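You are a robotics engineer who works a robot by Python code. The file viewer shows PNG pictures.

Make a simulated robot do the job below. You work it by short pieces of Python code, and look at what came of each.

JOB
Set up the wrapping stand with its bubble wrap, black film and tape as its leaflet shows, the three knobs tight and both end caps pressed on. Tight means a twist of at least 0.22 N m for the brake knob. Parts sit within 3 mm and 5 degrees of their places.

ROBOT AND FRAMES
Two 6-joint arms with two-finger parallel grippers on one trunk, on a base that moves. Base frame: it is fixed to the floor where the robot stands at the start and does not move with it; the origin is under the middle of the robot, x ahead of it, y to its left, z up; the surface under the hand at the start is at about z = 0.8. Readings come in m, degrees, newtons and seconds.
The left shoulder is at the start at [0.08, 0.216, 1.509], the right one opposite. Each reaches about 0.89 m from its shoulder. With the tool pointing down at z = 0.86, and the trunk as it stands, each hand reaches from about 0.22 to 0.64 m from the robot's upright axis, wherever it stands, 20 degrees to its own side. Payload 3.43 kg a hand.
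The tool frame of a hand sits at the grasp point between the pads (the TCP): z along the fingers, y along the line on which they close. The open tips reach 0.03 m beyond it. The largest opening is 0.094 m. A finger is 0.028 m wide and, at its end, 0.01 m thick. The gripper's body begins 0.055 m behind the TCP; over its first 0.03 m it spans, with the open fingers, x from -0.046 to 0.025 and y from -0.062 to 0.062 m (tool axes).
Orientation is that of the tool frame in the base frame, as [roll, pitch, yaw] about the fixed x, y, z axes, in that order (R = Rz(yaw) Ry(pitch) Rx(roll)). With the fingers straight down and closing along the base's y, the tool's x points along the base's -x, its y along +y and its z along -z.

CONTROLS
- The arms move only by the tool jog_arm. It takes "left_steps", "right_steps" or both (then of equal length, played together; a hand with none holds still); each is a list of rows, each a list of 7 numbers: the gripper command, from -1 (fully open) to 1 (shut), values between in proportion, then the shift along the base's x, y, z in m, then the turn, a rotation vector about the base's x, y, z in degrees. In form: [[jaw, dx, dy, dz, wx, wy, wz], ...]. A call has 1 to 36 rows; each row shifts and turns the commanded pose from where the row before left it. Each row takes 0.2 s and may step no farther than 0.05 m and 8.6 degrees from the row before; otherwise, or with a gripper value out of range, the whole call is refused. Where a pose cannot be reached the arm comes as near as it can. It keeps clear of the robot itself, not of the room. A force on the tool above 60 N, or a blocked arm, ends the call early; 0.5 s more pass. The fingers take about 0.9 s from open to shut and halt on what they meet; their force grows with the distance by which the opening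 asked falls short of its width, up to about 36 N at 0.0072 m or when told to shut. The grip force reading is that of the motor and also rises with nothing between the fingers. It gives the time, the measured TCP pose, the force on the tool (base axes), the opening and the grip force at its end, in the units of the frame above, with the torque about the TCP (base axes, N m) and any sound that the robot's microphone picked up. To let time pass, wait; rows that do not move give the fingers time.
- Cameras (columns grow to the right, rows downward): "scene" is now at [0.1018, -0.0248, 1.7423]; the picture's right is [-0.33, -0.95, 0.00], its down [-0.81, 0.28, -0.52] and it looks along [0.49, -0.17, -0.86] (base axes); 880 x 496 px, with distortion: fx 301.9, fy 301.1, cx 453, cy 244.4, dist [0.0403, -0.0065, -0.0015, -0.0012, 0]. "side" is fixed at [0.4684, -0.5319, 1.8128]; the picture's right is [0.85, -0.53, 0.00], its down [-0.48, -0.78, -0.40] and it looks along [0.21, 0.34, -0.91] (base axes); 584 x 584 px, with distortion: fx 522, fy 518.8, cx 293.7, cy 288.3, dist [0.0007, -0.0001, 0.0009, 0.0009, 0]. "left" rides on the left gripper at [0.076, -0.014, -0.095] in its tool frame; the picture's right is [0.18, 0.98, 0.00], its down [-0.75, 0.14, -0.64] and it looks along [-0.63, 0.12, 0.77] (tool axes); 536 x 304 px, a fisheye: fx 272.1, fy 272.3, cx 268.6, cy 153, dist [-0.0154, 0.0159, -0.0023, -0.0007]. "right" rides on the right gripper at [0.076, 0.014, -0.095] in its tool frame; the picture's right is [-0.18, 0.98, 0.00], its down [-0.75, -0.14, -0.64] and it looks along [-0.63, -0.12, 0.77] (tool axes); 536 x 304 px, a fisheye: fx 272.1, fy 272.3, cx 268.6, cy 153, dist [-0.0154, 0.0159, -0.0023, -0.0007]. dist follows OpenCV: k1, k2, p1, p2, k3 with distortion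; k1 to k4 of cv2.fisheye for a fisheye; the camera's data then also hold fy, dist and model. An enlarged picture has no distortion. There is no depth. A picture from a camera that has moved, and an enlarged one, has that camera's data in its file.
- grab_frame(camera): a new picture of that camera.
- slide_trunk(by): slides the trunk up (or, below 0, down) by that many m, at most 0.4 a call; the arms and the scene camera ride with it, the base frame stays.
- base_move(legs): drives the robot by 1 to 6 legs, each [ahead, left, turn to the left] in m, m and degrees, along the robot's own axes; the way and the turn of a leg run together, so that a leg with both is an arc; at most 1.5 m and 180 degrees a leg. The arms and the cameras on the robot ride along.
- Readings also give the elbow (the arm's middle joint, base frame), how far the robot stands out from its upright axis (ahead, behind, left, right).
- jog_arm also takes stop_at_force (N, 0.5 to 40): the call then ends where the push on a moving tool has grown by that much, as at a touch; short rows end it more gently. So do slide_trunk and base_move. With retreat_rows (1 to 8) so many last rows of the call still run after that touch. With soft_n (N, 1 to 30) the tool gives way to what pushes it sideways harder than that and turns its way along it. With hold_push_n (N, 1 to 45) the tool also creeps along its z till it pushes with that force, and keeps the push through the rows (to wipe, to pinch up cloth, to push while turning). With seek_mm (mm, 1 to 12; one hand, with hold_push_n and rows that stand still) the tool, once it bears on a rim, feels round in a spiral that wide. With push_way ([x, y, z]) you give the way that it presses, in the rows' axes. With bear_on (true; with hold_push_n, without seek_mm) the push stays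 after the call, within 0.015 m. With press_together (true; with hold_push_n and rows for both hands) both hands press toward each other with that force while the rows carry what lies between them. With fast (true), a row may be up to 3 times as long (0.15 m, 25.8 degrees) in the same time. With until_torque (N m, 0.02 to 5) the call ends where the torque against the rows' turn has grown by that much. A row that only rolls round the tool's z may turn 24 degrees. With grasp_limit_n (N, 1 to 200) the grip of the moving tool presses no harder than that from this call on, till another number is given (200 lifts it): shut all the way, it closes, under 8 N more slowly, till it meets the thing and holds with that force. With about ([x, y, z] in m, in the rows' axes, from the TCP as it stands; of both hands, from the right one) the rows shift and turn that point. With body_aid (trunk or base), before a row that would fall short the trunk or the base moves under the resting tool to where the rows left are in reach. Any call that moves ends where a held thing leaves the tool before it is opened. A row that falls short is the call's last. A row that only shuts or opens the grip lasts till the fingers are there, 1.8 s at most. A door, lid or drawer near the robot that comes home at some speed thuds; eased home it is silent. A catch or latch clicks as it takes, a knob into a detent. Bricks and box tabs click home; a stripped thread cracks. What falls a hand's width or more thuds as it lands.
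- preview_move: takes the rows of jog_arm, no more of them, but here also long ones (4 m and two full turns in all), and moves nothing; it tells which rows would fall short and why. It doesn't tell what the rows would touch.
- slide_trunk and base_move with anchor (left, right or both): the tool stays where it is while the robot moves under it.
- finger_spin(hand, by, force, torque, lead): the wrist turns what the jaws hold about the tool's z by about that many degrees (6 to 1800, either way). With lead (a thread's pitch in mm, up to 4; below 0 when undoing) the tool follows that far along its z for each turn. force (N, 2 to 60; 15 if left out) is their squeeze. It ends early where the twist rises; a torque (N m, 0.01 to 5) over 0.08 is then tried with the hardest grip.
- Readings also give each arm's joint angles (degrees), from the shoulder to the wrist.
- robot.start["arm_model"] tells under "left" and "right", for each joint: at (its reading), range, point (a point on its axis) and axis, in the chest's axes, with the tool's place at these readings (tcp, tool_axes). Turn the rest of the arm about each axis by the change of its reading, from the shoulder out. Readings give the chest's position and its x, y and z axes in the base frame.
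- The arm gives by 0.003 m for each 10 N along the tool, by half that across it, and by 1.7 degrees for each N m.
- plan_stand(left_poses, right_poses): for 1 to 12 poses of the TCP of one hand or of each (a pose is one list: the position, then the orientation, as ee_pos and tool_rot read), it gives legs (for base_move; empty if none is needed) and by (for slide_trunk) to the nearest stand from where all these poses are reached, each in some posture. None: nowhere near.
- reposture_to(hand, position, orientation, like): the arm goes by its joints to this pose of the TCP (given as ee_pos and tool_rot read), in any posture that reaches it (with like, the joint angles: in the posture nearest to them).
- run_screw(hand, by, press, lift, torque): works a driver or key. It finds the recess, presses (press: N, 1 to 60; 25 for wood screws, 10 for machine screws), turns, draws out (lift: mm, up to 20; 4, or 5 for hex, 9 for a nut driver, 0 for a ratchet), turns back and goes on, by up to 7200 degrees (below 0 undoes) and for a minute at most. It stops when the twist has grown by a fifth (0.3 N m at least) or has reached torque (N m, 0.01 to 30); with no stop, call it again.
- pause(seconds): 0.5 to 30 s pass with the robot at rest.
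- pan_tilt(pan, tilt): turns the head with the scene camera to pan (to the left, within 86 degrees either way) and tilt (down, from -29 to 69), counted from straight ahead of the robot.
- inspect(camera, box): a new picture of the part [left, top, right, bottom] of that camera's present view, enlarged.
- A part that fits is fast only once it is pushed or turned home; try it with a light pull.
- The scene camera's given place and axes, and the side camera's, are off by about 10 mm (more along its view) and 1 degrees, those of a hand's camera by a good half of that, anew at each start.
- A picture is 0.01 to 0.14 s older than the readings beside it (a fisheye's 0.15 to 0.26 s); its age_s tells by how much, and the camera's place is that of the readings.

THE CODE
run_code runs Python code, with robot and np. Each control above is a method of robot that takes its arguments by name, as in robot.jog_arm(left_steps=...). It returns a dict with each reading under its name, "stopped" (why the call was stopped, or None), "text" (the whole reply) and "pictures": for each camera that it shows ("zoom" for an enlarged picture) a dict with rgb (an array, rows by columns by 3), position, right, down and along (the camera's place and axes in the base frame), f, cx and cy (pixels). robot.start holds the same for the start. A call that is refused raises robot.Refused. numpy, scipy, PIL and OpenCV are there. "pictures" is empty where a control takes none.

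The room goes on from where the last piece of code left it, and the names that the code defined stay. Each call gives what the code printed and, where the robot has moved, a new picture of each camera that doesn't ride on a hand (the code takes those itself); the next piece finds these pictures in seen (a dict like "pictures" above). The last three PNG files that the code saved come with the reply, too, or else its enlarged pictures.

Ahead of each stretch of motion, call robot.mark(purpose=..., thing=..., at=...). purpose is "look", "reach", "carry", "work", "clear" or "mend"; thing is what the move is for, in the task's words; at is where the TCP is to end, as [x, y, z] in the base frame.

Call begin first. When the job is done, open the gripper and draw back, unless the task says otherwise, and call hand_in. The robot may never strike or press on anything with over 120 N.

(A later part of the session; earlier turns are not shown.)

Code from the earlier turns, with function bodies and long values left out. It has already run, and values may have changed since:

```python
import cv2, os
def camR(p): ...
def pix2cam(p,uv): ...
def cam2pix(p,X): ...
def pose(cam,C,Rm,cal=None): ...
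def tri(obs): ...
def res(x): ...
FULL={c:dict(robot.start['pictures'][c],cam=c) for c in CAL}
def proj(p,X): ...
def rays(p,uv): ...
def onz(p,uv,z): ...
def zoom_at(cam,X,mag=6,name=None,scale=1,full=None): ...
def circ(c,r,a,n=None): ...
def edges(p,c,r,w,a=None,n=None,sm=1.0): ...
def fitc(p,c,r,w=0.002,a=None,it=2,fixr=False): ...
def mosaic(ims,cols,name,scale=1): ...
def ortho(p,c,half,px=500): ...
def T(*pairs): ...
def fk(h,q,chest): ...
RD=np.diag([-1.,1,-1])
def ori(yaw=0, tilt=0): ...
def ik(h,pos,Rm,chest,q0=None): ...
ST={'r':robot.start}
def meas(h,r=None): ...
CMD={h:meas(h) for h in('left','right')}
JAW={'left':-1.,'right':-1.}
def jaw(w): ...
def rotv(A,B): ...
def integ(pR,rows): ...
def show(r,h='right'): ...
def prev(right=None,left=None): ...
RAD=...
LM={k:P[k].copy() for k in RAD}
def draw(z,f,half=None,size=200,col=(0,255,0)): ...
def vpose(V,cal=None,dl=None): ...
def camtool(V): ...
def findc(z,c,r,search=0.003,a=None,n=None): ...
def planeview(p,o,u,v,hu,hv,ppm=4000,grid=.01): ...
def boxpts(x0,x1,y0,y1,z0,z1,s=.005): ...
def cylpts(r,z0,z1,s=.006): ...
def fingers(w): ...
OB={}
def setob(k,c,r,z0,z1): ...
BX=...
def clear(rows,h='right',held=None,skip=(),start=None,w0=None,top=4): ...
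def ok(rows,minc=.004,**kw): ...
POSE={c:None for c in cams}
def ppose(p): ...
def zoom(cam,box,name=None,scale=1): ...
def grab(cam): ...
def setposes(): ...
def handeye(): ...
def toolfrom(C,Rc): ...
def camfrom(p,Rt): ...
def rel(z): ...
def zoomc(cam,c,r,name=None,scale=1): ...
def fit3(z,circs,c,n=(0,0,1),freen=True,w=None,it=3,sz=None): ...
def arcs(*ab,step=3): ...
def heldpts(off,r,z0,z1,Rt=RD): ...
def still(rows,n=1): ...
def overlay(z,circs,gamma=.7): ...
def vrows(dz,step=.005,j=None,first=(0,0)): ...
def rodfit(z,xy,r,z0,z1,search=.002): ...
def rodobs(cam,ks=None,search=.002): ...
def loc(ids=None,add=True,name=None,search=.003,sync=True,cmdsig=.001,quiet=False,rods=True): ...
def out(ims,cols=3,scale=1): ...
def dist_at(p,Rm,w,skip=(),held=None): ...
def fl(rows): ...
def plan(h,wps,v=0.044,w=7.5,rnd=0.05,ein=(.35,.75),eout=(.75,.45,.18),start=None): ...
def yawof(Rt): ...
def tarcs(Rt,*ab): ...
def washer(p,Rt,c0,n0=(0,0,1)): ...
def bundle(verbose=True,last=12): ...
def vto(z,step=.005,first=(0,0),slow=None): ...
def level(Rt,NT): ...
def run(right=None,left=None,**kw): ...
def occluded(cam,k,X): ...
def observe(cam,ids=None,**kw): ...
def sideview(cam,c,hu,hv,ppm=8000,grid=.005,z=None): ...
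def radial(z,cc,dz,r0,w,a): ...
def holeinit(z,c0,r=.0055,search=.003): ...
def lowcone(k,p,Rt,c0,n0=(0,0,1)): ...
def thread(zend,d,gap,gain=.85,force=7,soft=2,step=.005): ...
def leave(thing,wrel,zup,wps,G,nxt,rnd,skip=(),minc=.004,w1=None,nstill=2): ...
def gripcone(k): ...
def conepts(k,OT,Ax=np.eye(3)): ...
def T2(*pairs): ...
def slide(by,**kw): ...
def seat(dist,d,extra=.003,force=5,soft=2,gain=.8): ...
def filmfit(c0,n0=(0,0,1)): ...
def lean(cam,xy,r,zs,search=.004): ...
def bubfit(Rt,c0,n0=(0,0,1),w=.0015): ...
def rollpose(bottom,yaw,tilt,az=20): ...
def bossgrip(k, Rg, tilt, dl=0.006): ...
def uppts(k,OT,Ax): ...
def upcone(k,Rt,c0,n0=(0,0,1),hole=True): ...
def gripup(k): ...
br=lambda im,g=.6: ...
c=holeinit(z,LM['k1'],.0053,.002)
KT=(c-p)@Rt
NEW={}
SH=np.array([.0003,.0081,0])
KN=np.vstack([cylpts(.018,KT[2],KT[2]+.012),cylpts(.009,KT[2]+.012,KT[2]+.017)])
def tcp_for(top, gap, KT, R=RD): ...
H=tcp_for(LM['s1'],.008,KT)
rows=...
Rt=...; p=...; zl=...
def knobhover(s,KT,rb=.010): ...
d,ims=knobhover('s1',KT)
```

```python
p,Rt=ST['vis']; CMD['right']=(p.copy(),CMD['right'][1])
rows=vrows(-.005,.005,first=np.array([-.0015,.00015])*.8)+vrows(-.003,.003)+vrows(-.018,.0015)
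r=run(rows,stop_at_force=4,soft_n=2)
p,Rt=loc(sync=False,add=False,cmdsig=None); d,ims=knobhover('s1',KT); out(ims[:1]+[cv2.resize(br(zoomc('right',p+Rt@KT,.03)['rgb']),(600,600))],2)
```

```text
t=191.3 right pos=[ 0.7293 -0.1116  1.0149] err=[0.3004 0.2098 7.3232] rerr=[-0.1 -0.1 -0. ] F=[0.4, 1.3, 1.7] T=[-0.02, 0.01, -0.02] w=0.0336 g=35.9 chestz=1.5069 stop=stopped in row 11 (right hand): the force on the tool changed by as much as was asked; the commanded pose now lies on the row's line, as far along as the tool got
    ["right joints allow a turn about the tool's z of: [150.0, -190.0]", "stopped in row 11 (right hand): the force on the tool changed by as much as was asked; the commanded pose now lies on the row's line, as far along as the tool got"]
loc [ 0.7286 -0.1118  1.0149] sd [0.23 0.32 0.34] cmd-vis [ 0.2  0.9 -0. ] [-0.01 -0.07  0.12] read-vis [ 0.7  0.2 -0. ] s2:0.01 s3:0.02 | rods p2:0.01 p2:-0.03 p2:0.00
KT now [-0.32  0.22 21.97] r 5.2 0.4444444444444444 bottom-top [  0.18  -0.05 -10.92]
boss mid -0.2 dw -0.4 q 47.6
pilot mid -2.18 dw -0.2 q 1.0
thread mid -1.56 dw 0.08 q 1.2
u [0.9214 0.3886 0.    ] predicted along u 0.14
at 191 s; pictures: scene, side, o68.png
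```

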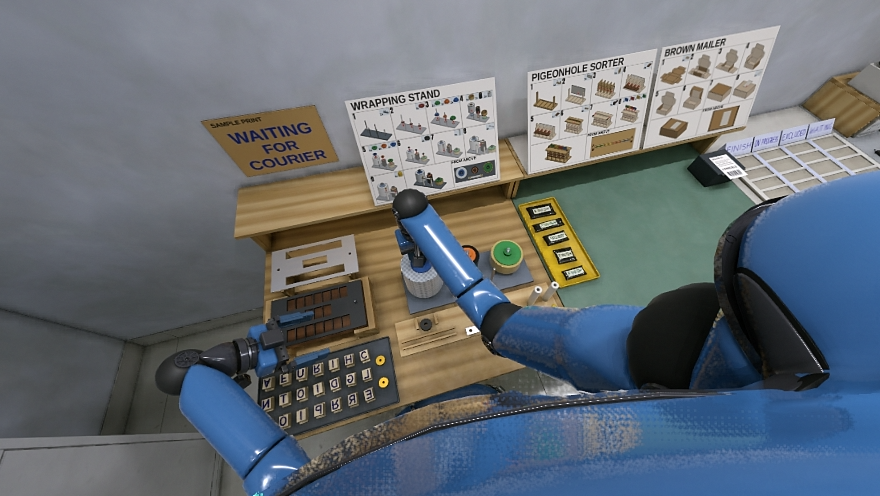

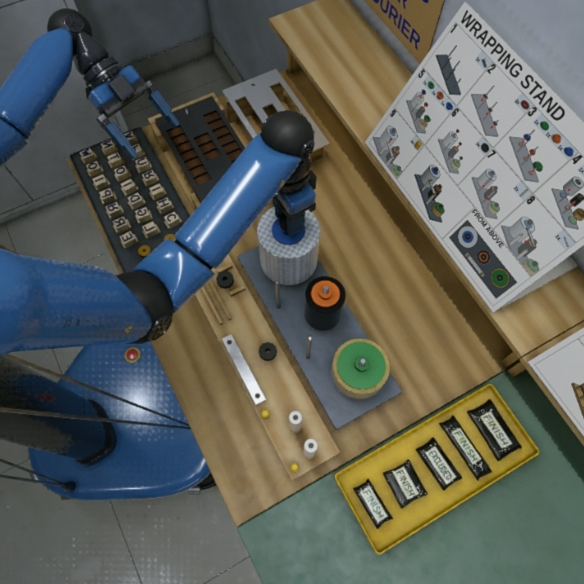

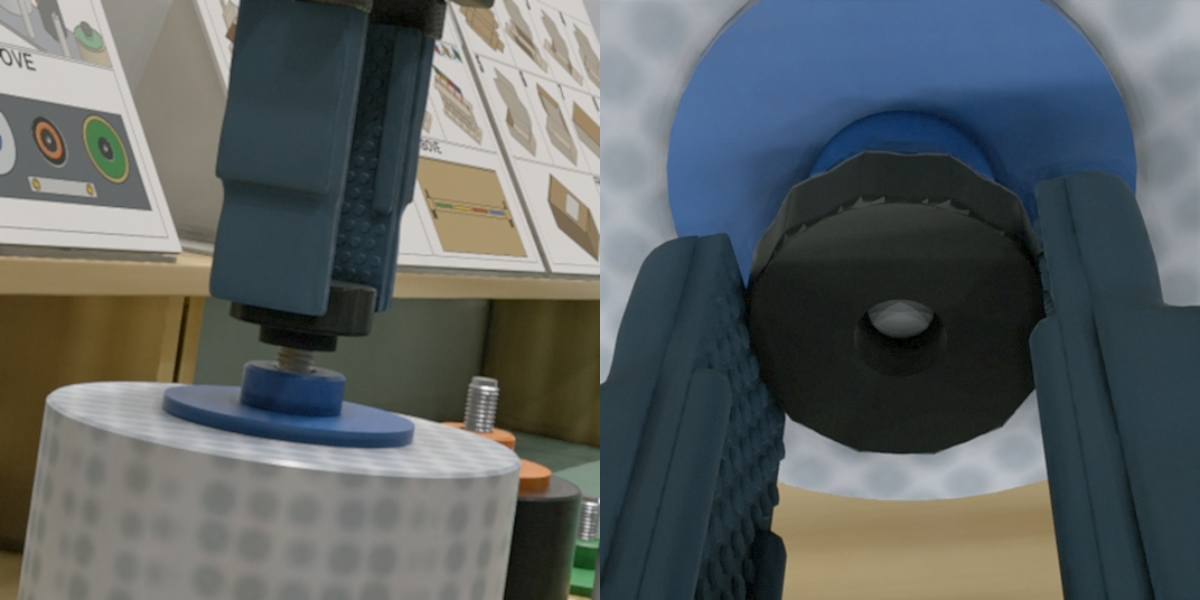

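```python
def knobz(s,zguess,name=None):
    # height of the knob's body lower edge / top from the left camera, along the nearest generator
    top=LM[s]; grab('left'); zl=zoomc('left',[top[0],top[1],top[2]-.008],.025); return zl
zl0=knobz('s1',0); z0=p[2]
robot.mark(purpose='work',thing='knob',at=[float(p[0]),float(p[1]),float(p[2]-.006)])
ax=meas('right')[1][:,2]; ax=np.array([0,0,-1.])
rows=[[1.,0.,0.,0.]+[float(x) for x in ax*a] for a in(12,20,22,22,22,22,14,6)]
print(prev(right=rows))
r=run(rows,hold_push_n=4,until_torque=.15)
zl1=knobz('s1',0)
out([cv2.resize(br(q['rgb'][::-1,::-1]),(700,700)) for q in(zl0,zl1)],2)
```

```text
preview: every row is in reach
every row is in reach
t=193.6 right pos=[ 0.7302 -0.1136  1.0149] err=[ 1.4 -2.7  0. ] rerr=[ 0.   0.1 -0.1] F=[-0.4, -0.3, 2.3] T=[0.02, 0.06, 0.04] w=0.0336 g=36.0 chestz=1.5065 stop=None
    ["right joints allow a turn about the tool's z of: [10.0, -330.0]"]
at 194 s; pictures: scene, side, o69.png
```

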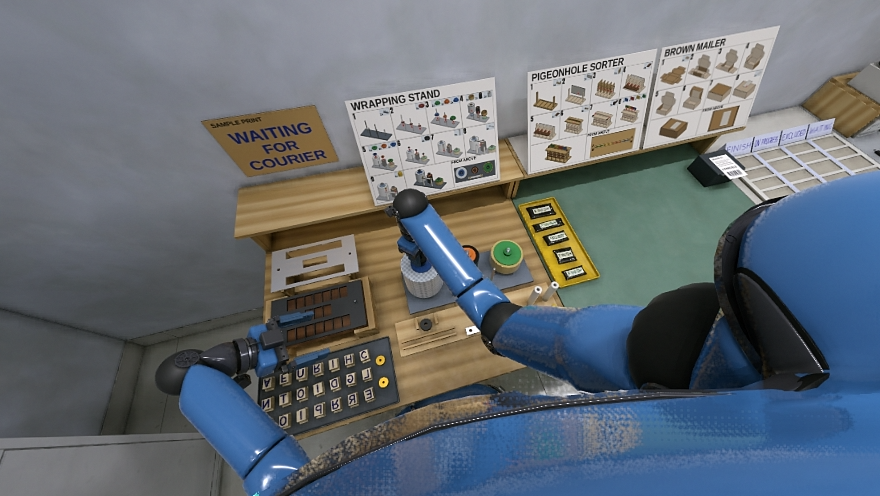

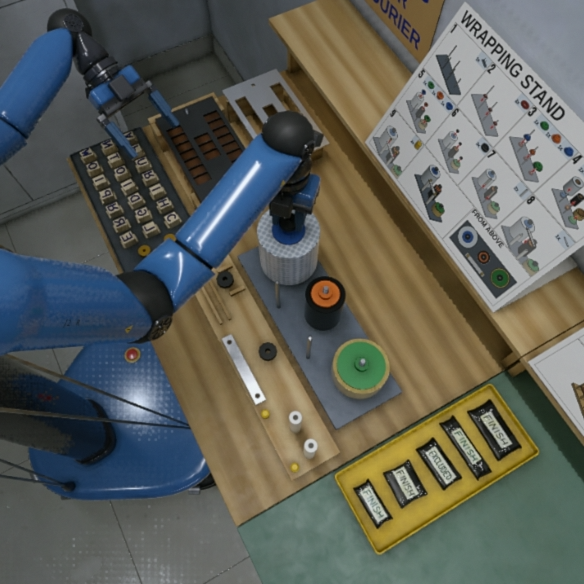

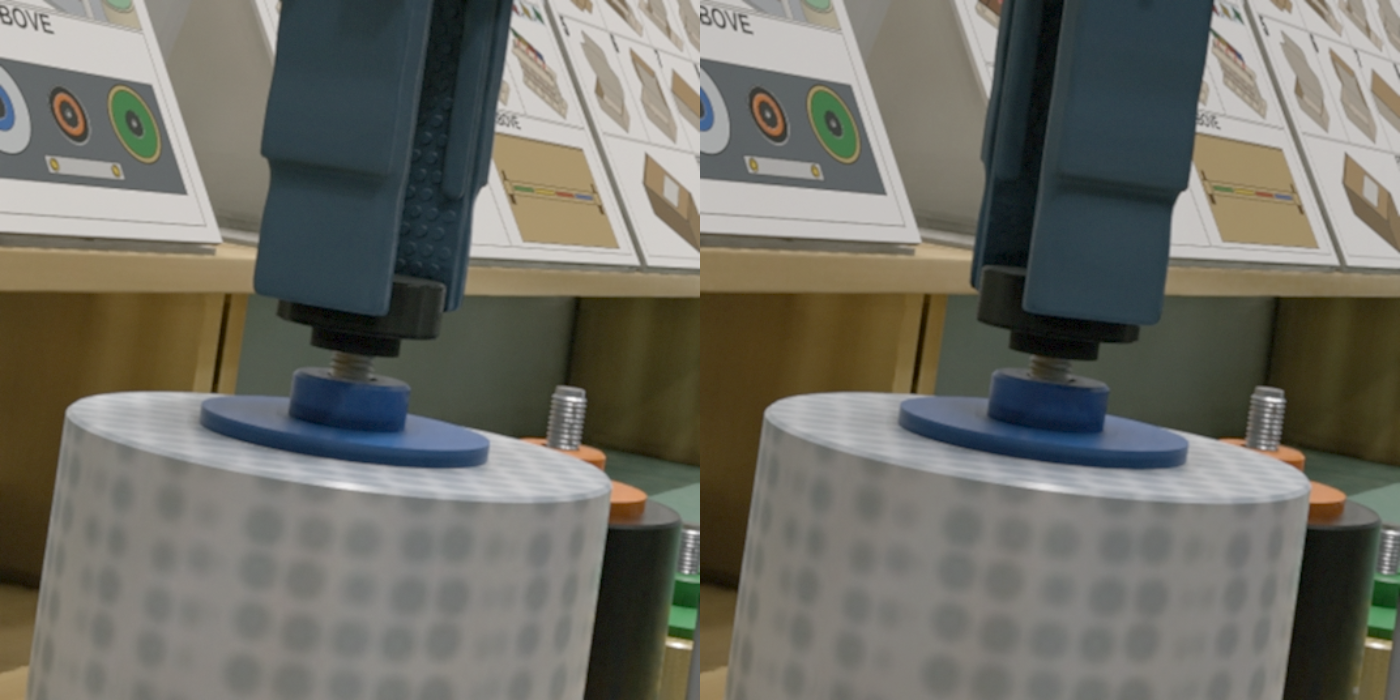

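```python
def spin(by,force=10,torque=.3,lead=1.5):
    POSE['right']=None; r=robot.finger_spin(hand='right',by=by,force=force,torque=torque,lead=lead); ST['r']=r
    pm,Rm=meas('right'); CMD['right']=(pm-[.0005,-.0005,0],Rm); JAW['right']=jaw(r['right_grip_width']); print(r['text']); return r
r=spin(1600)
zl1=knobz('s1',0)
out([cv2.resize(br(q['rgb'][::-1,::-1]),(700,700)) for q in(zl0,zl1)],2)
```

```text
time_s: 253.6
left_ee_pos: [0.5969, 0.1947, 1.0201]
left_tool_rot: [-179.9, 52.2, 104.1]
left_ft_force: [0.0, -1.0, 0.2]
left_mean force: [0.15, 0.09, 0.28]
left_ft_torque: [-0.03, 0.0, 0.03]
left_grip_width: 0.0939
left_finger_force: 0.1
left_joint angles: [33.8, -6.3, 0.0, 103.5, 52.3, -110.0, -96.4]
left_elbow: [0.2926, 0.1732, 1.145]
right_ee_pos: [0.7292, -0.1122, 1.0129]
right_tool_rot: [-179.5, 0.1, 49.3]
right_ft_force: [0.4, 0.8, 0.3]
right_mean force: [0.17, 0.09, -0.64]
right_ft_torque: [0.04, -0.01, 0.01]
right_grip_width: 0.0523
right_finger_force: 0.0
right_joint angles: [-18.1, 17.5, 0.0, 87.3, 0.3, -105.1, 148.8]
right_elbow: [0.4313, -0.2106, 1.168]
trunk travel left (down, up): [-0.838, 0.002]
robot x, y, heading: [0.2149, -0.0397, -0.2]
stands out: [0.605, 0.387, 0.454, 0.344]
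chest position: [0.2139, -0.0402, 1.5065]
chest axes: [[1.0, -0.0018, -0.0002], [0.0018, 1.0, -0.0001], [0.0002, 0.0001, 1.0]]
head pan, tilt: [-19.0, 59.0]
fingers rolled: 890.0
strokes: 6
at 254 s; pictures: scene, side, o70.png
```

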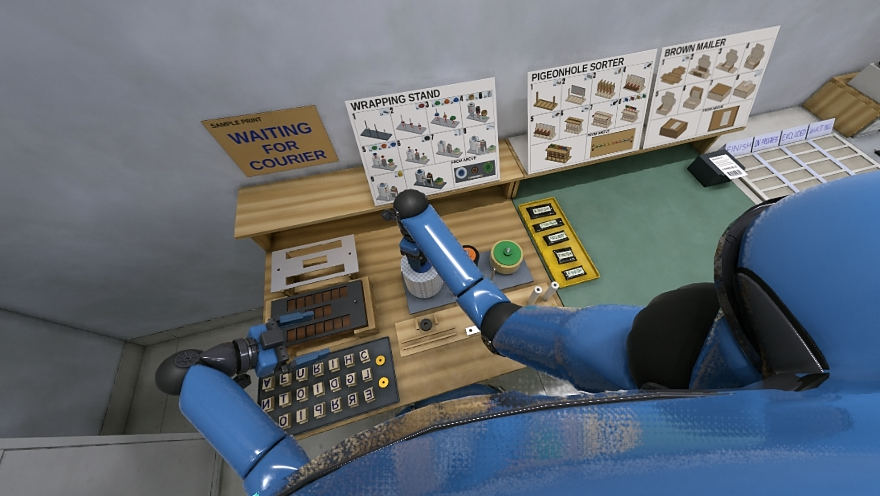

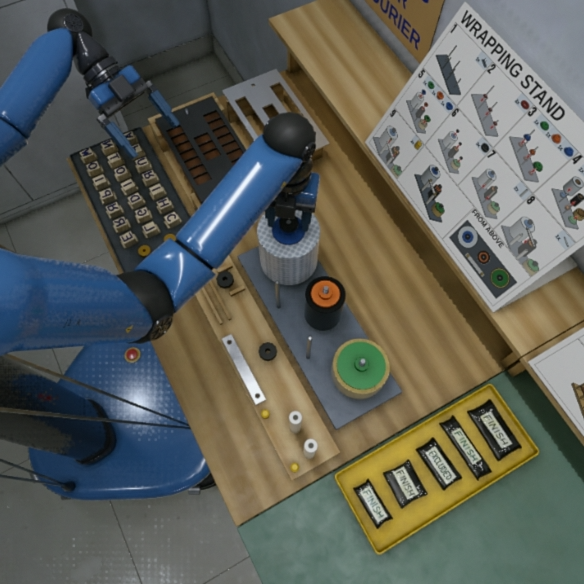

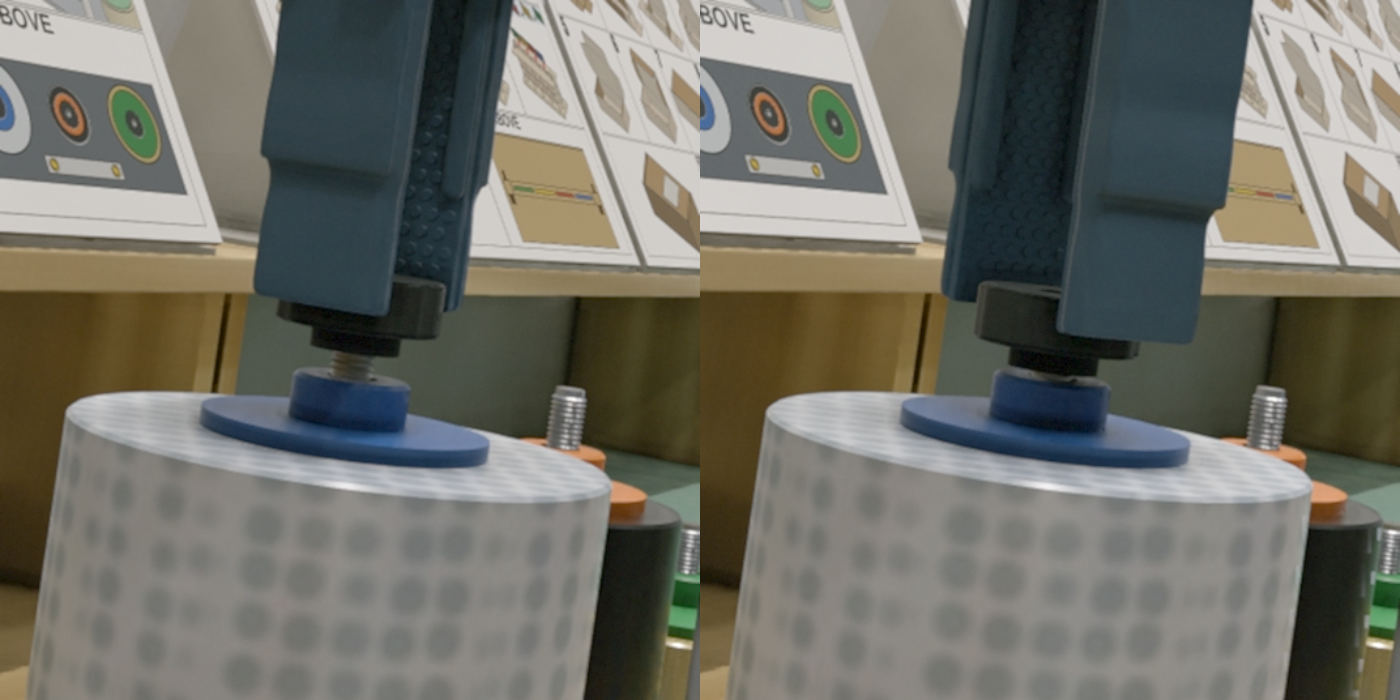

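```python
def rollrows(deg,j,vmax=23.,ein=(.35,.75),eout=(.75,.4,.15)):
    """deg>0 clockwise from above"""
    S=abs(deg)/vmax; ein=list(ein);eout=list(eout)
    if S<2: ein=ein[1:]; eout=eout[1:]
    mid=max(0,int(np.ceil(S-sum(ein)-sum(eout)-1e-6))); wt=np.array(ein+[1]*mid+eout); wt=wt/wt.sum()*deg
    return [[float(j),0.,0.,0.,0.,0.,float(-a)] for a in wt]
def j7(): return ST['r']['right_joint angles'][6]
def back(to=-160,dz=0.,dxy=(0,0),lim=14,opening=True):
    jo=jaw(.046); rows=rollrows(to-j7(),jo)
    rows[0][1:4]=[float(dxy[0]),float(dxy[1]),float(dz)]
    if opening: rows=[[jo,0.,0,0,0,0,0]]+rows
    rows+=[[1.,0.,0,0,0,0,0]]
    t=prev(right=rows); assert 'every row is in reach' in t
    return run(rows,grasp_limit_n=lim)
def fwd(deg,tq=.15,vmax=23.,push=2,**k):
    rows=rollrows(deg,1.,vmax,**k); t=prev(right=rows); assert 'every row is in reach' in t
    a0=j7(); r=run(rows,hold_push_n=push,until_torque=tq); print('turned',round(j7()-a0,1),'j7',j7()); return r
r=back(-160,dz=-.007,opening=False); print(r['right_joint angles'])
r=fwd(318)
zl1=knobz('s1',0)
out([cv2.resize(br(q['rgb'][::-1,::-1]),(700,700)) for q in(zl0,zl1)],2)
```

```text
preview: every row is in reach
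t=258.8 right pos=[ 0.7294 -0.1119  1.0042] err=[ 0.7 -0.2 -1.7] rerr=[-0.1  0.1  0.1] F=[-1.1, 1.0, 0.2] T=[0.01, 0.01, 0.02] w=0.0342 g=12.6 chestz=1.5065 stop=None
    ["right joints allow a turn about the tool's z of: [330.0, -10.0]"]
[-18.1, 17.1, 0.0, 86.4, 0.4, -103.6, -160.0]
preview: every row is in reach
t=263.2 right pos=[ 0.7292 -0.1125  1.0043] err=[ 0.5 -0.8 -1.6] rerr=[-0.2 -0.1  0.2] F=[2.7, -1.0, 1.4] T=[-0.04, 0.01, 0.05] w=0.0342 g=12.3 chestz=1.5061 stop=None
    ["right joints allow a turn about the tool's z of: [10.0, -330.0]"]
turned 318.0 j7 158.0
at 263 s; pictures: scene, side, o71.png
```

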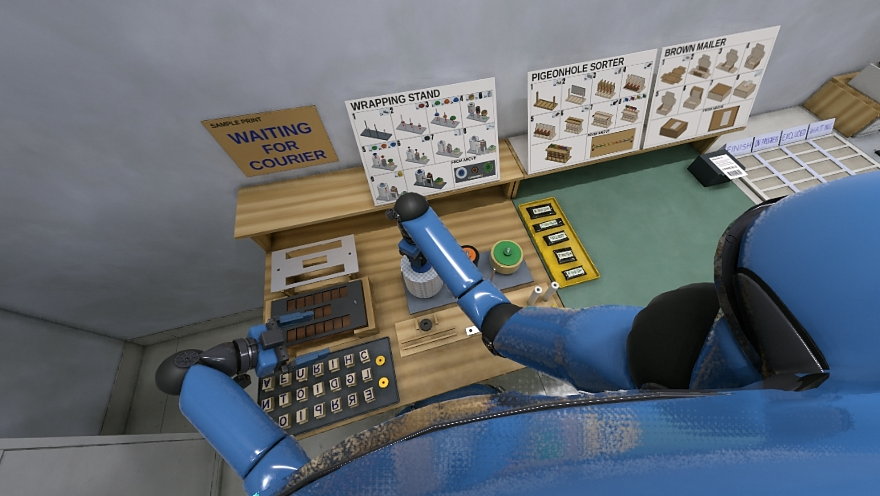

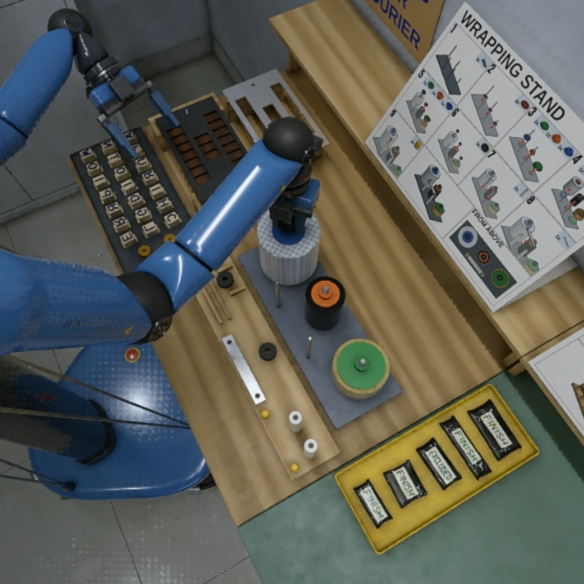

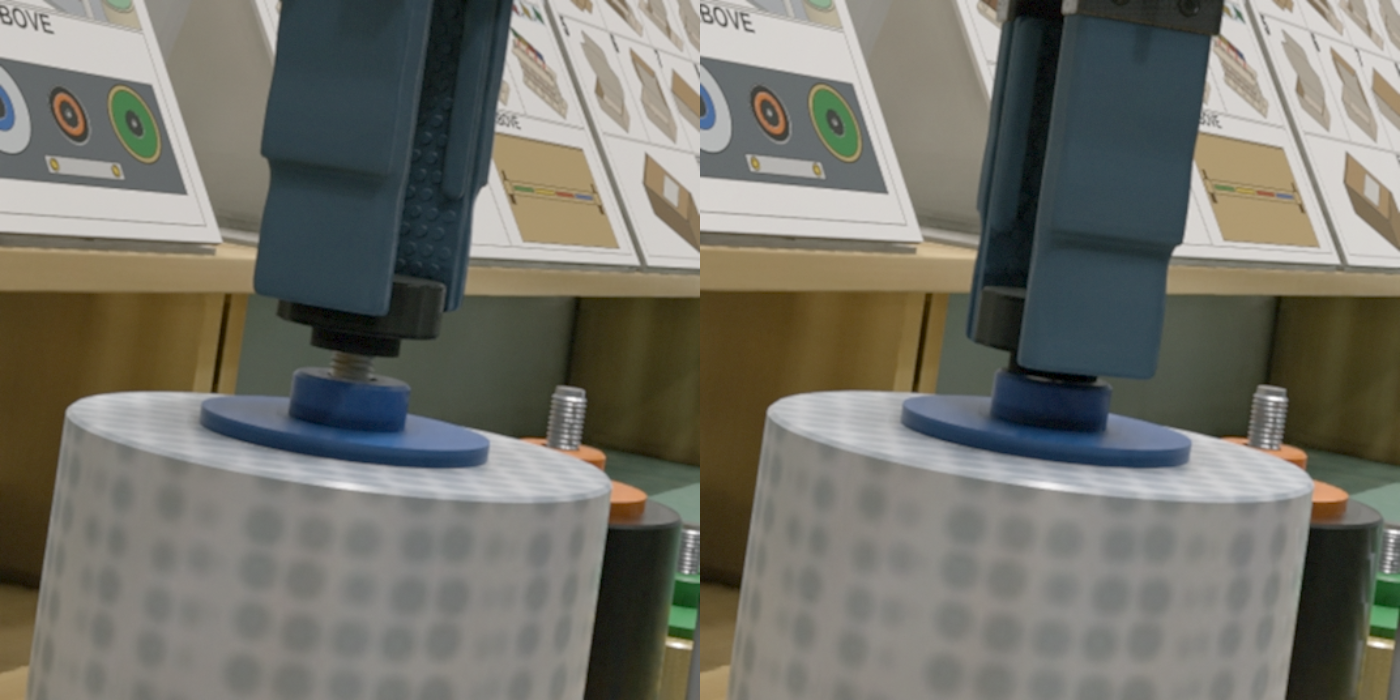

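```python
r=back(-140,dxy=(.0002,0),lim=16)
r=fwd(280,tq=.17,vmax=12.)
zl1=knobz('s1',0)
out([cv2.resize(br(q['rgb'][::-1,::-1]),(700,700)) for q in(zl0,zl1)],2)
```

```text
preview: every row is in reach
t=268.4 right pos=[ 0.7287 -0.1132  1.002 ] err=[-0.2 -1.4 -2.3] rerr=[ 0.1  0.2 -0.1] F=[2.1, -0.1, 1.0] T=[0.0, 0.01, 0.02] w=0.0341 g=13.1 chestz=1.5061 stop=None
    ["right joints allow a turn about the tool's z of: [310.0, -30.0]"]
preview: every row is in reach
t=271.8 right pos=[ 0.7286 -0.1123  1.003 ] err=[-0.3 -0.5 -1.3] rerr=[   0.    -0.  -176.6] F=[0.5, -0.4, 0.5] T=[0.0, 0.02, -0.1] w=0.0341 g=12.8 chestz=1.5068 stop=stopped in row 10 (right hand): the torque grew by the amount asked; the commanded pose is now the measured one
    ["right joints allow a turn about the tool's z of: [210.0, -120.0]", 'stopped in row 10 (right hand): the torque grew by the amount asked; the commanded pose is now the measured one']
turned 96.5 j7 -43.6
at 272 s; pictures: scene, side, o72.png
```

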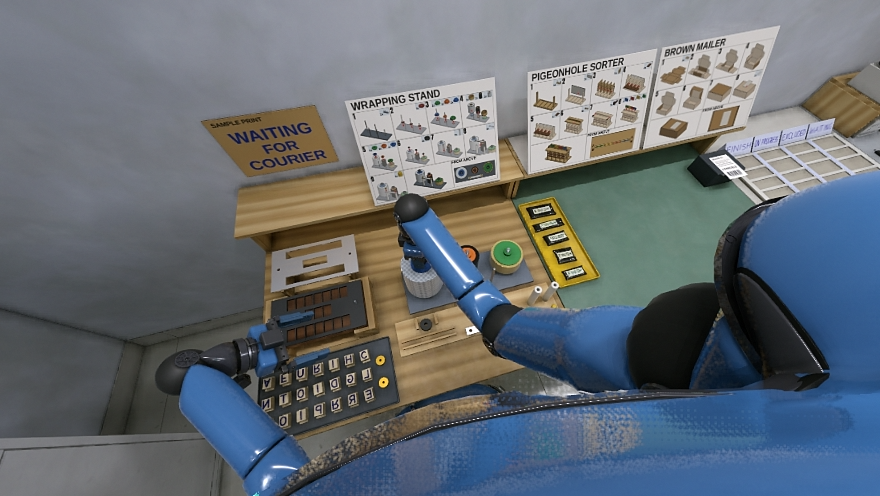

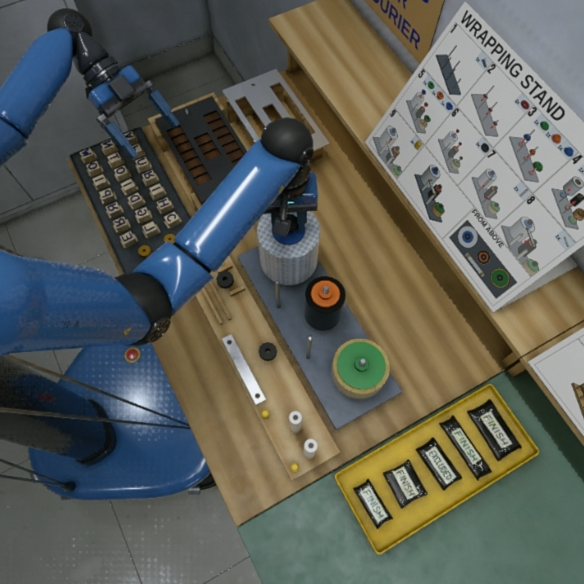

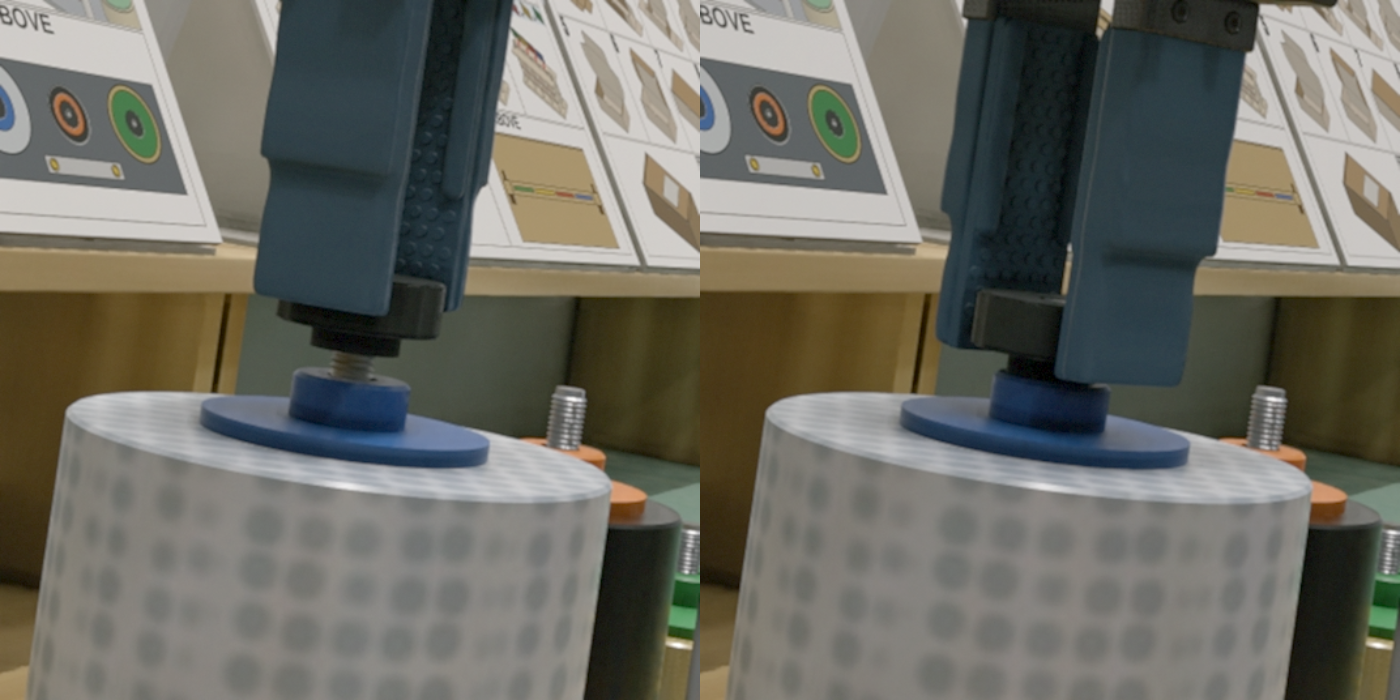

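```python
def tighten(deg,n=3,**kw):
    a0=j7(); rows=[[1.,0.,0,0,0,0,-deg/n]]*n+[[1.,0.,0,0,0,0,0]]
    r=run(rows,**kw); print('turned',round(j7()-a0,1)); 
    return r
grab('right'); za=zoomc('right',[LM['s1'][0],LM['s1'][1],.9866],.024)
r=tighten(6,4)
print([k for k in r if 'right' in k])
grab('right'); zb=zoomc('right',[LM['s1'][0],LM['s1'][1],.9866],.024)
out([br(za['rgb']),br(zb['rgb'])],2)
```

```text
t=273.4 right pos=[ 0.7286 -0.1123  1.003 ] err=[ 0.5 -0.7  0. ] rerr=[ 0.1 -0.1  0.3] F=[-0.7, -0.9, 2.8] T=[0.03, 0.03, 0.06] w=0.0341 g=12.7 chestz=1.5068 stop=None
    ["right joints allow a turn about the tool's z of: [210.0, -130.0]"]
turned 5.8
['right_ee_pos', 'right_tool_rot', 'right_ft_force', 'right_ft_torque', 'right_grip_width', 'right_finger_force', 'right_joint angles', 'right_elbow', "right joints allow a turn about the tool's z of"]
at 273 s; pictures: scene, side, o73.png
```

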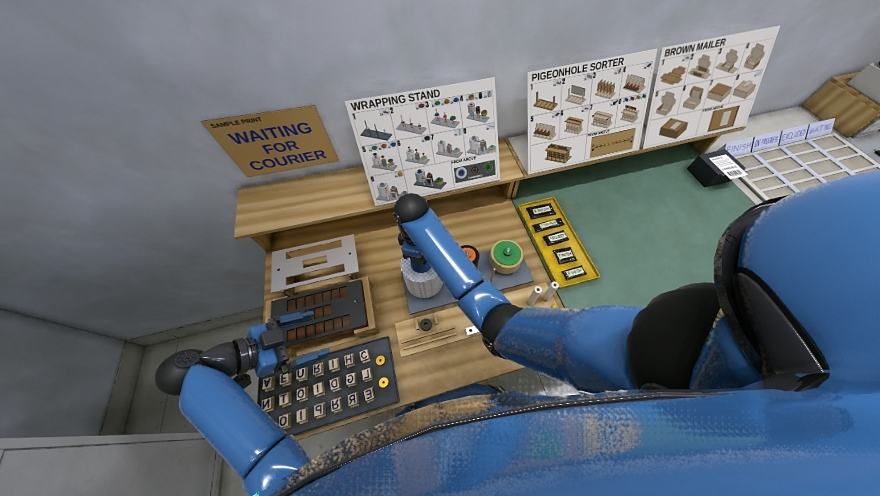

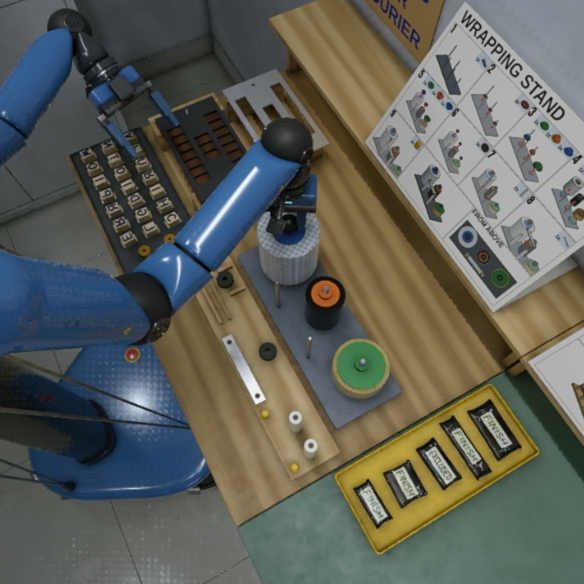

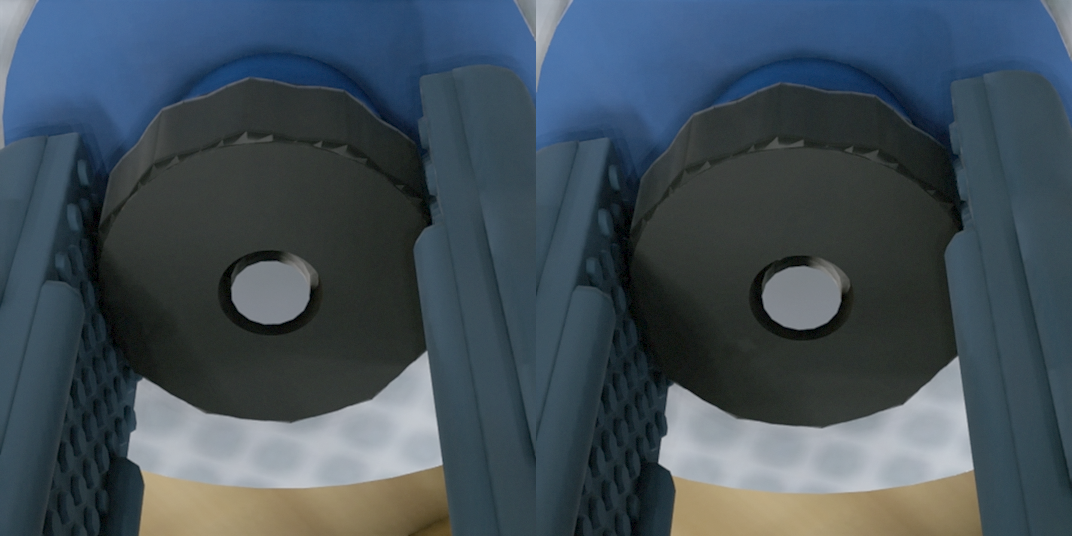

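```python
r=tighten(60,20,until_torque=.25)
grab('right'); zb=zoomc('right',[LM['s1'][0],LM['s1'][1],.9866],.024)
out([br(za['rgb']),br(zb['rgb'])],2)
```

```text
t=280.5 right pos=[ 0.7291 -0.1119  1.0025] err=[ 1.  -0.3 -0.5] rerr=[ 0.1 -0.2  0.6] F=[1.8, -1.2, 1.4] T=[-0.04, -0.02, 0.13] w=0.0333 g=14.0 chestz=1.5067 stop=None
    ["right joints allow a turn about the tool's z of: [150.0, -190.0]"]
turned 59.8
at 281 s; pictures: scene, side, o74.png
```

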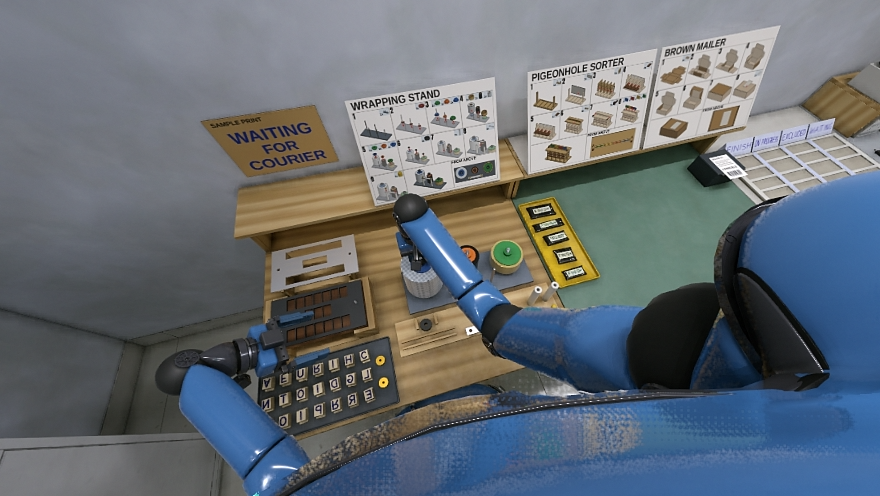

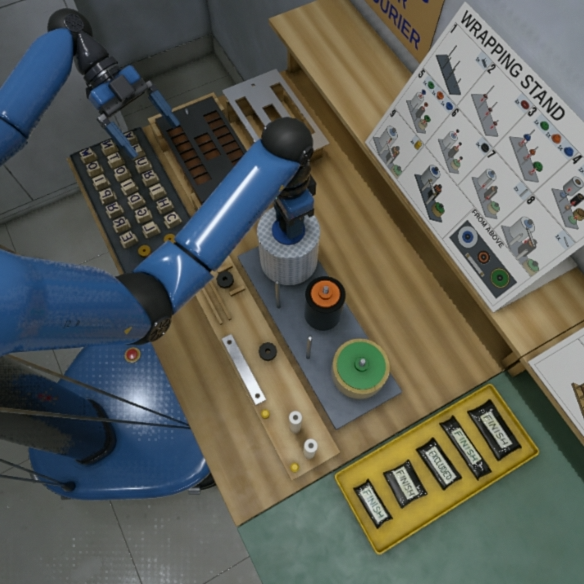

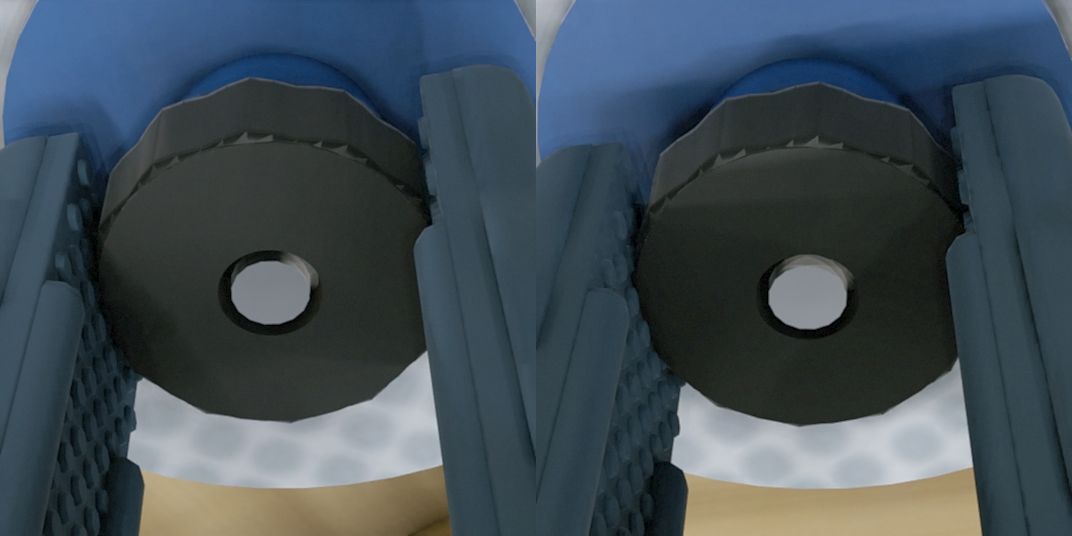

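```python
a0=j7()
r=run([[1.,0.,0,0,0,0,0]],grasp_limit_n=200)
grab('right'); za=zoomc('right',[LM['s1'][0],LM['s1'][1],.9866],.024)
T0=r['right_ft_torque'][2]
r=tighten(45,15,until_torque=float(np.clip(.35-T0,.2,.35)))
grab('right'); zb=zoomc('right',[LM['s1'][0],LM['s1'][1],.9866],.024)
out([br(za['rgb']),br(zb['rgb'])],2)
```

```text
t=281.1 right pos=[ 0.7291 -0.1119  1.0025] err=[ 1.  -0.3 -0.5] rerr=[-0.1 -0.2  0.3] F=[2.7, -2.6, 1.1] T=[0.04, 0.0, 0.14] w=0.0329 g=34.4 chestz=1.5067 stop=None
    ["right joints allow a turn about the tool's z of: [150.0, -190.0]"]
t=282.3 right pos=[ 0.7305 -0.1134  1.0021] err=[ 2.4 -1.8 -0.9] rerr=[-0.1 -0.1 39.2] F=[0.0, -0.4, 1.4] T=[-0.02, 0.01, -0.06] w=0.0329 g=35.1 chestz=1.5064 stop=stopped in row 3 (right hand): the torque grew by the amount asked; the commanded pose is now the measured one
    ["right joints allow a turn about the tool's z of: [140.0, -200.0]", 'stopped in row 3 (right hand): the torque grew by the amount asked; the commanded pose is now the measured one']
turned 6.0
at 282 s; pictures: scene, side, o75.png
```

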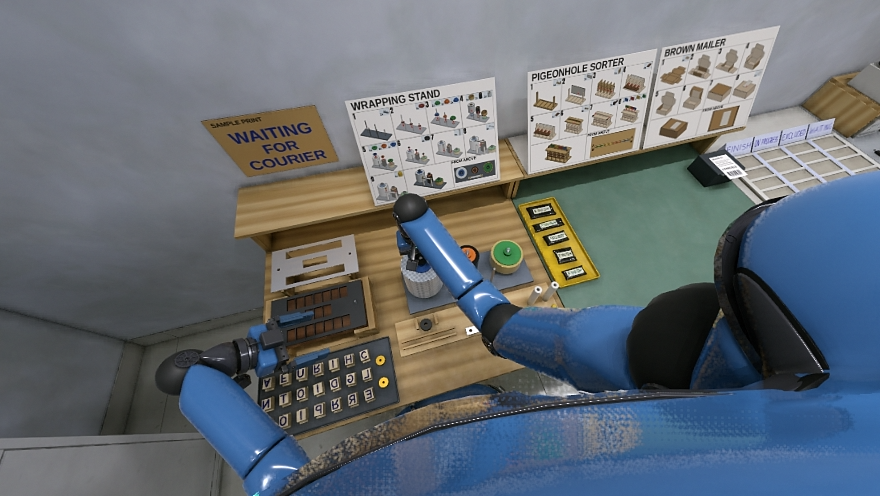

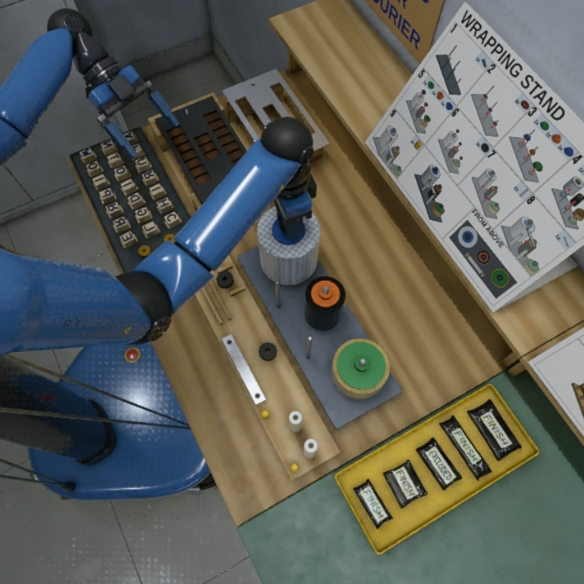

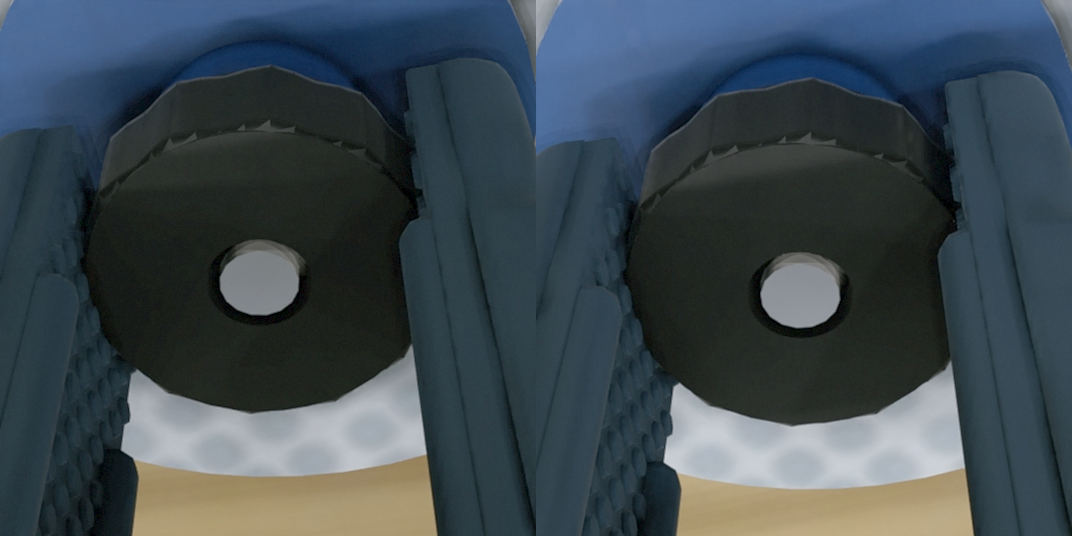

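```python
CMD['right']=(CMD['right'][0],meas('right')[1])
a0=j7(); r=run([[1.,0.,0,0,0,0,-2.]]*12,until_torque=.42); print('turned',j7()-a0)
grab('right'); zb=zoomc('right',[LM['s1'][0],LM['s1'][1],.9866],.024)
out([br(za['rgb']),br(zb['rgb'])],2)
```

```text
t=286.5 right pos=[ 0.7305 -0.1135  1.0021] err=[ 0.5 -0.8  0. ] rerr=[-0.2 -0.1  2.2] F=[-0.7, 0.4, 0.1] T=[0.11, -0.14, -0.18] w=0.0329 g=34.5 chestz=1.5064 stop=stopped in row 12 (right hand): the torque grew by the amount asked; the commanded pose is now the measured one
    ["right joints allow a turn about the tool's z of: [120.0, -220.0]", 'stopped in row 12 (right hand): the torque grew by the amount asked; the commanded pose is now the measured one']
turned 21.900000000000002
at 286 s; pictures: scene, side, o76.png
```

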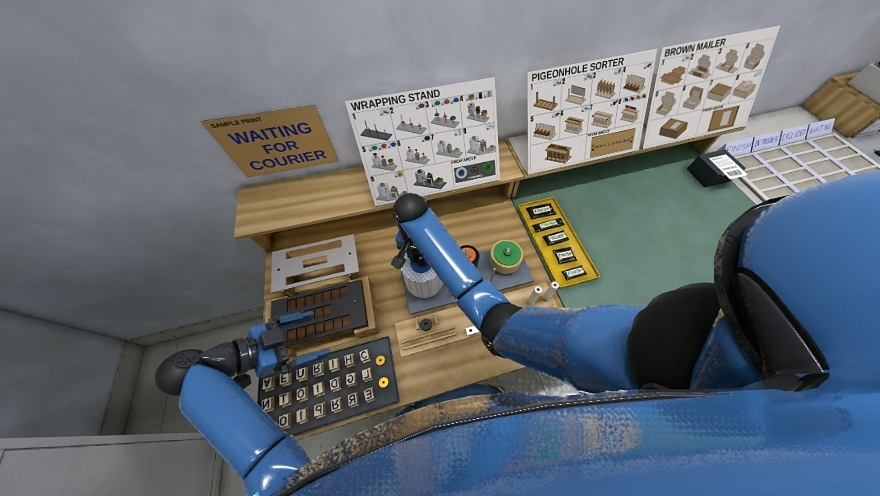

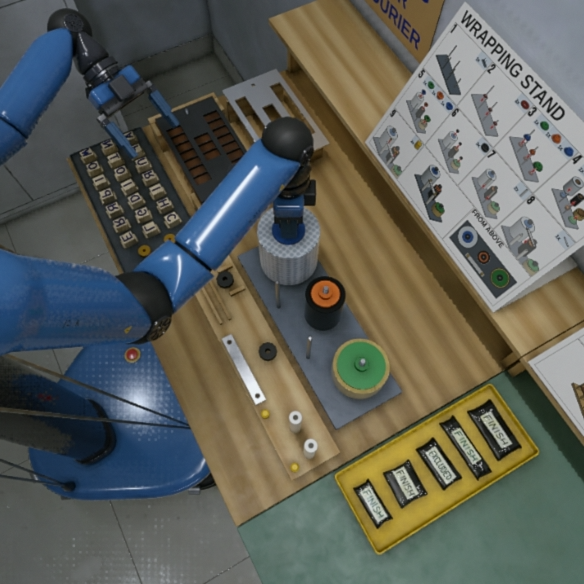

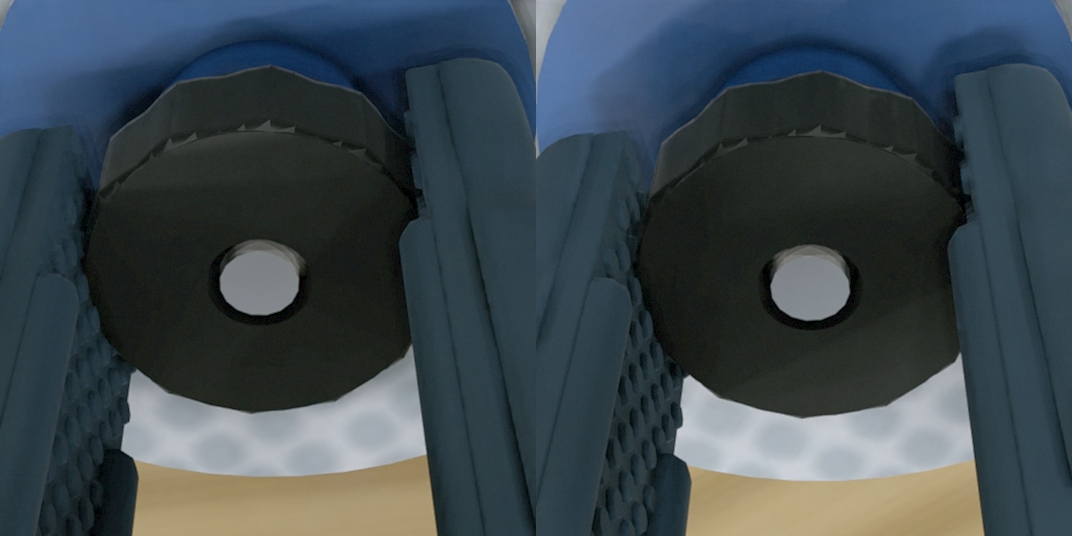

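```python
CMD['right']=(CMD['right'][0],meas('right')[1])
a0=j7(); r=run([[1.,0.,0,0,0,0,-2.]]*3); print('turned',j7()-a0)
```

```text
t=287.3 right pos=[ 0.7305 -0.1135  1.002 ] err=[ 0.5 -0.7 -0.1] rerr=[0.2 0.1 0.9] F=[-1.0, -0.9, 0.8] T=[-0.01, 0.0, 0.39] w=0.0329 g=35.1 chestz=1.5064 stop=None
    ["right joints allow a turn about the tool's z of: [110.0, -220.0]"]
turned 5.0
at 287 s; pictures: scene, side
```

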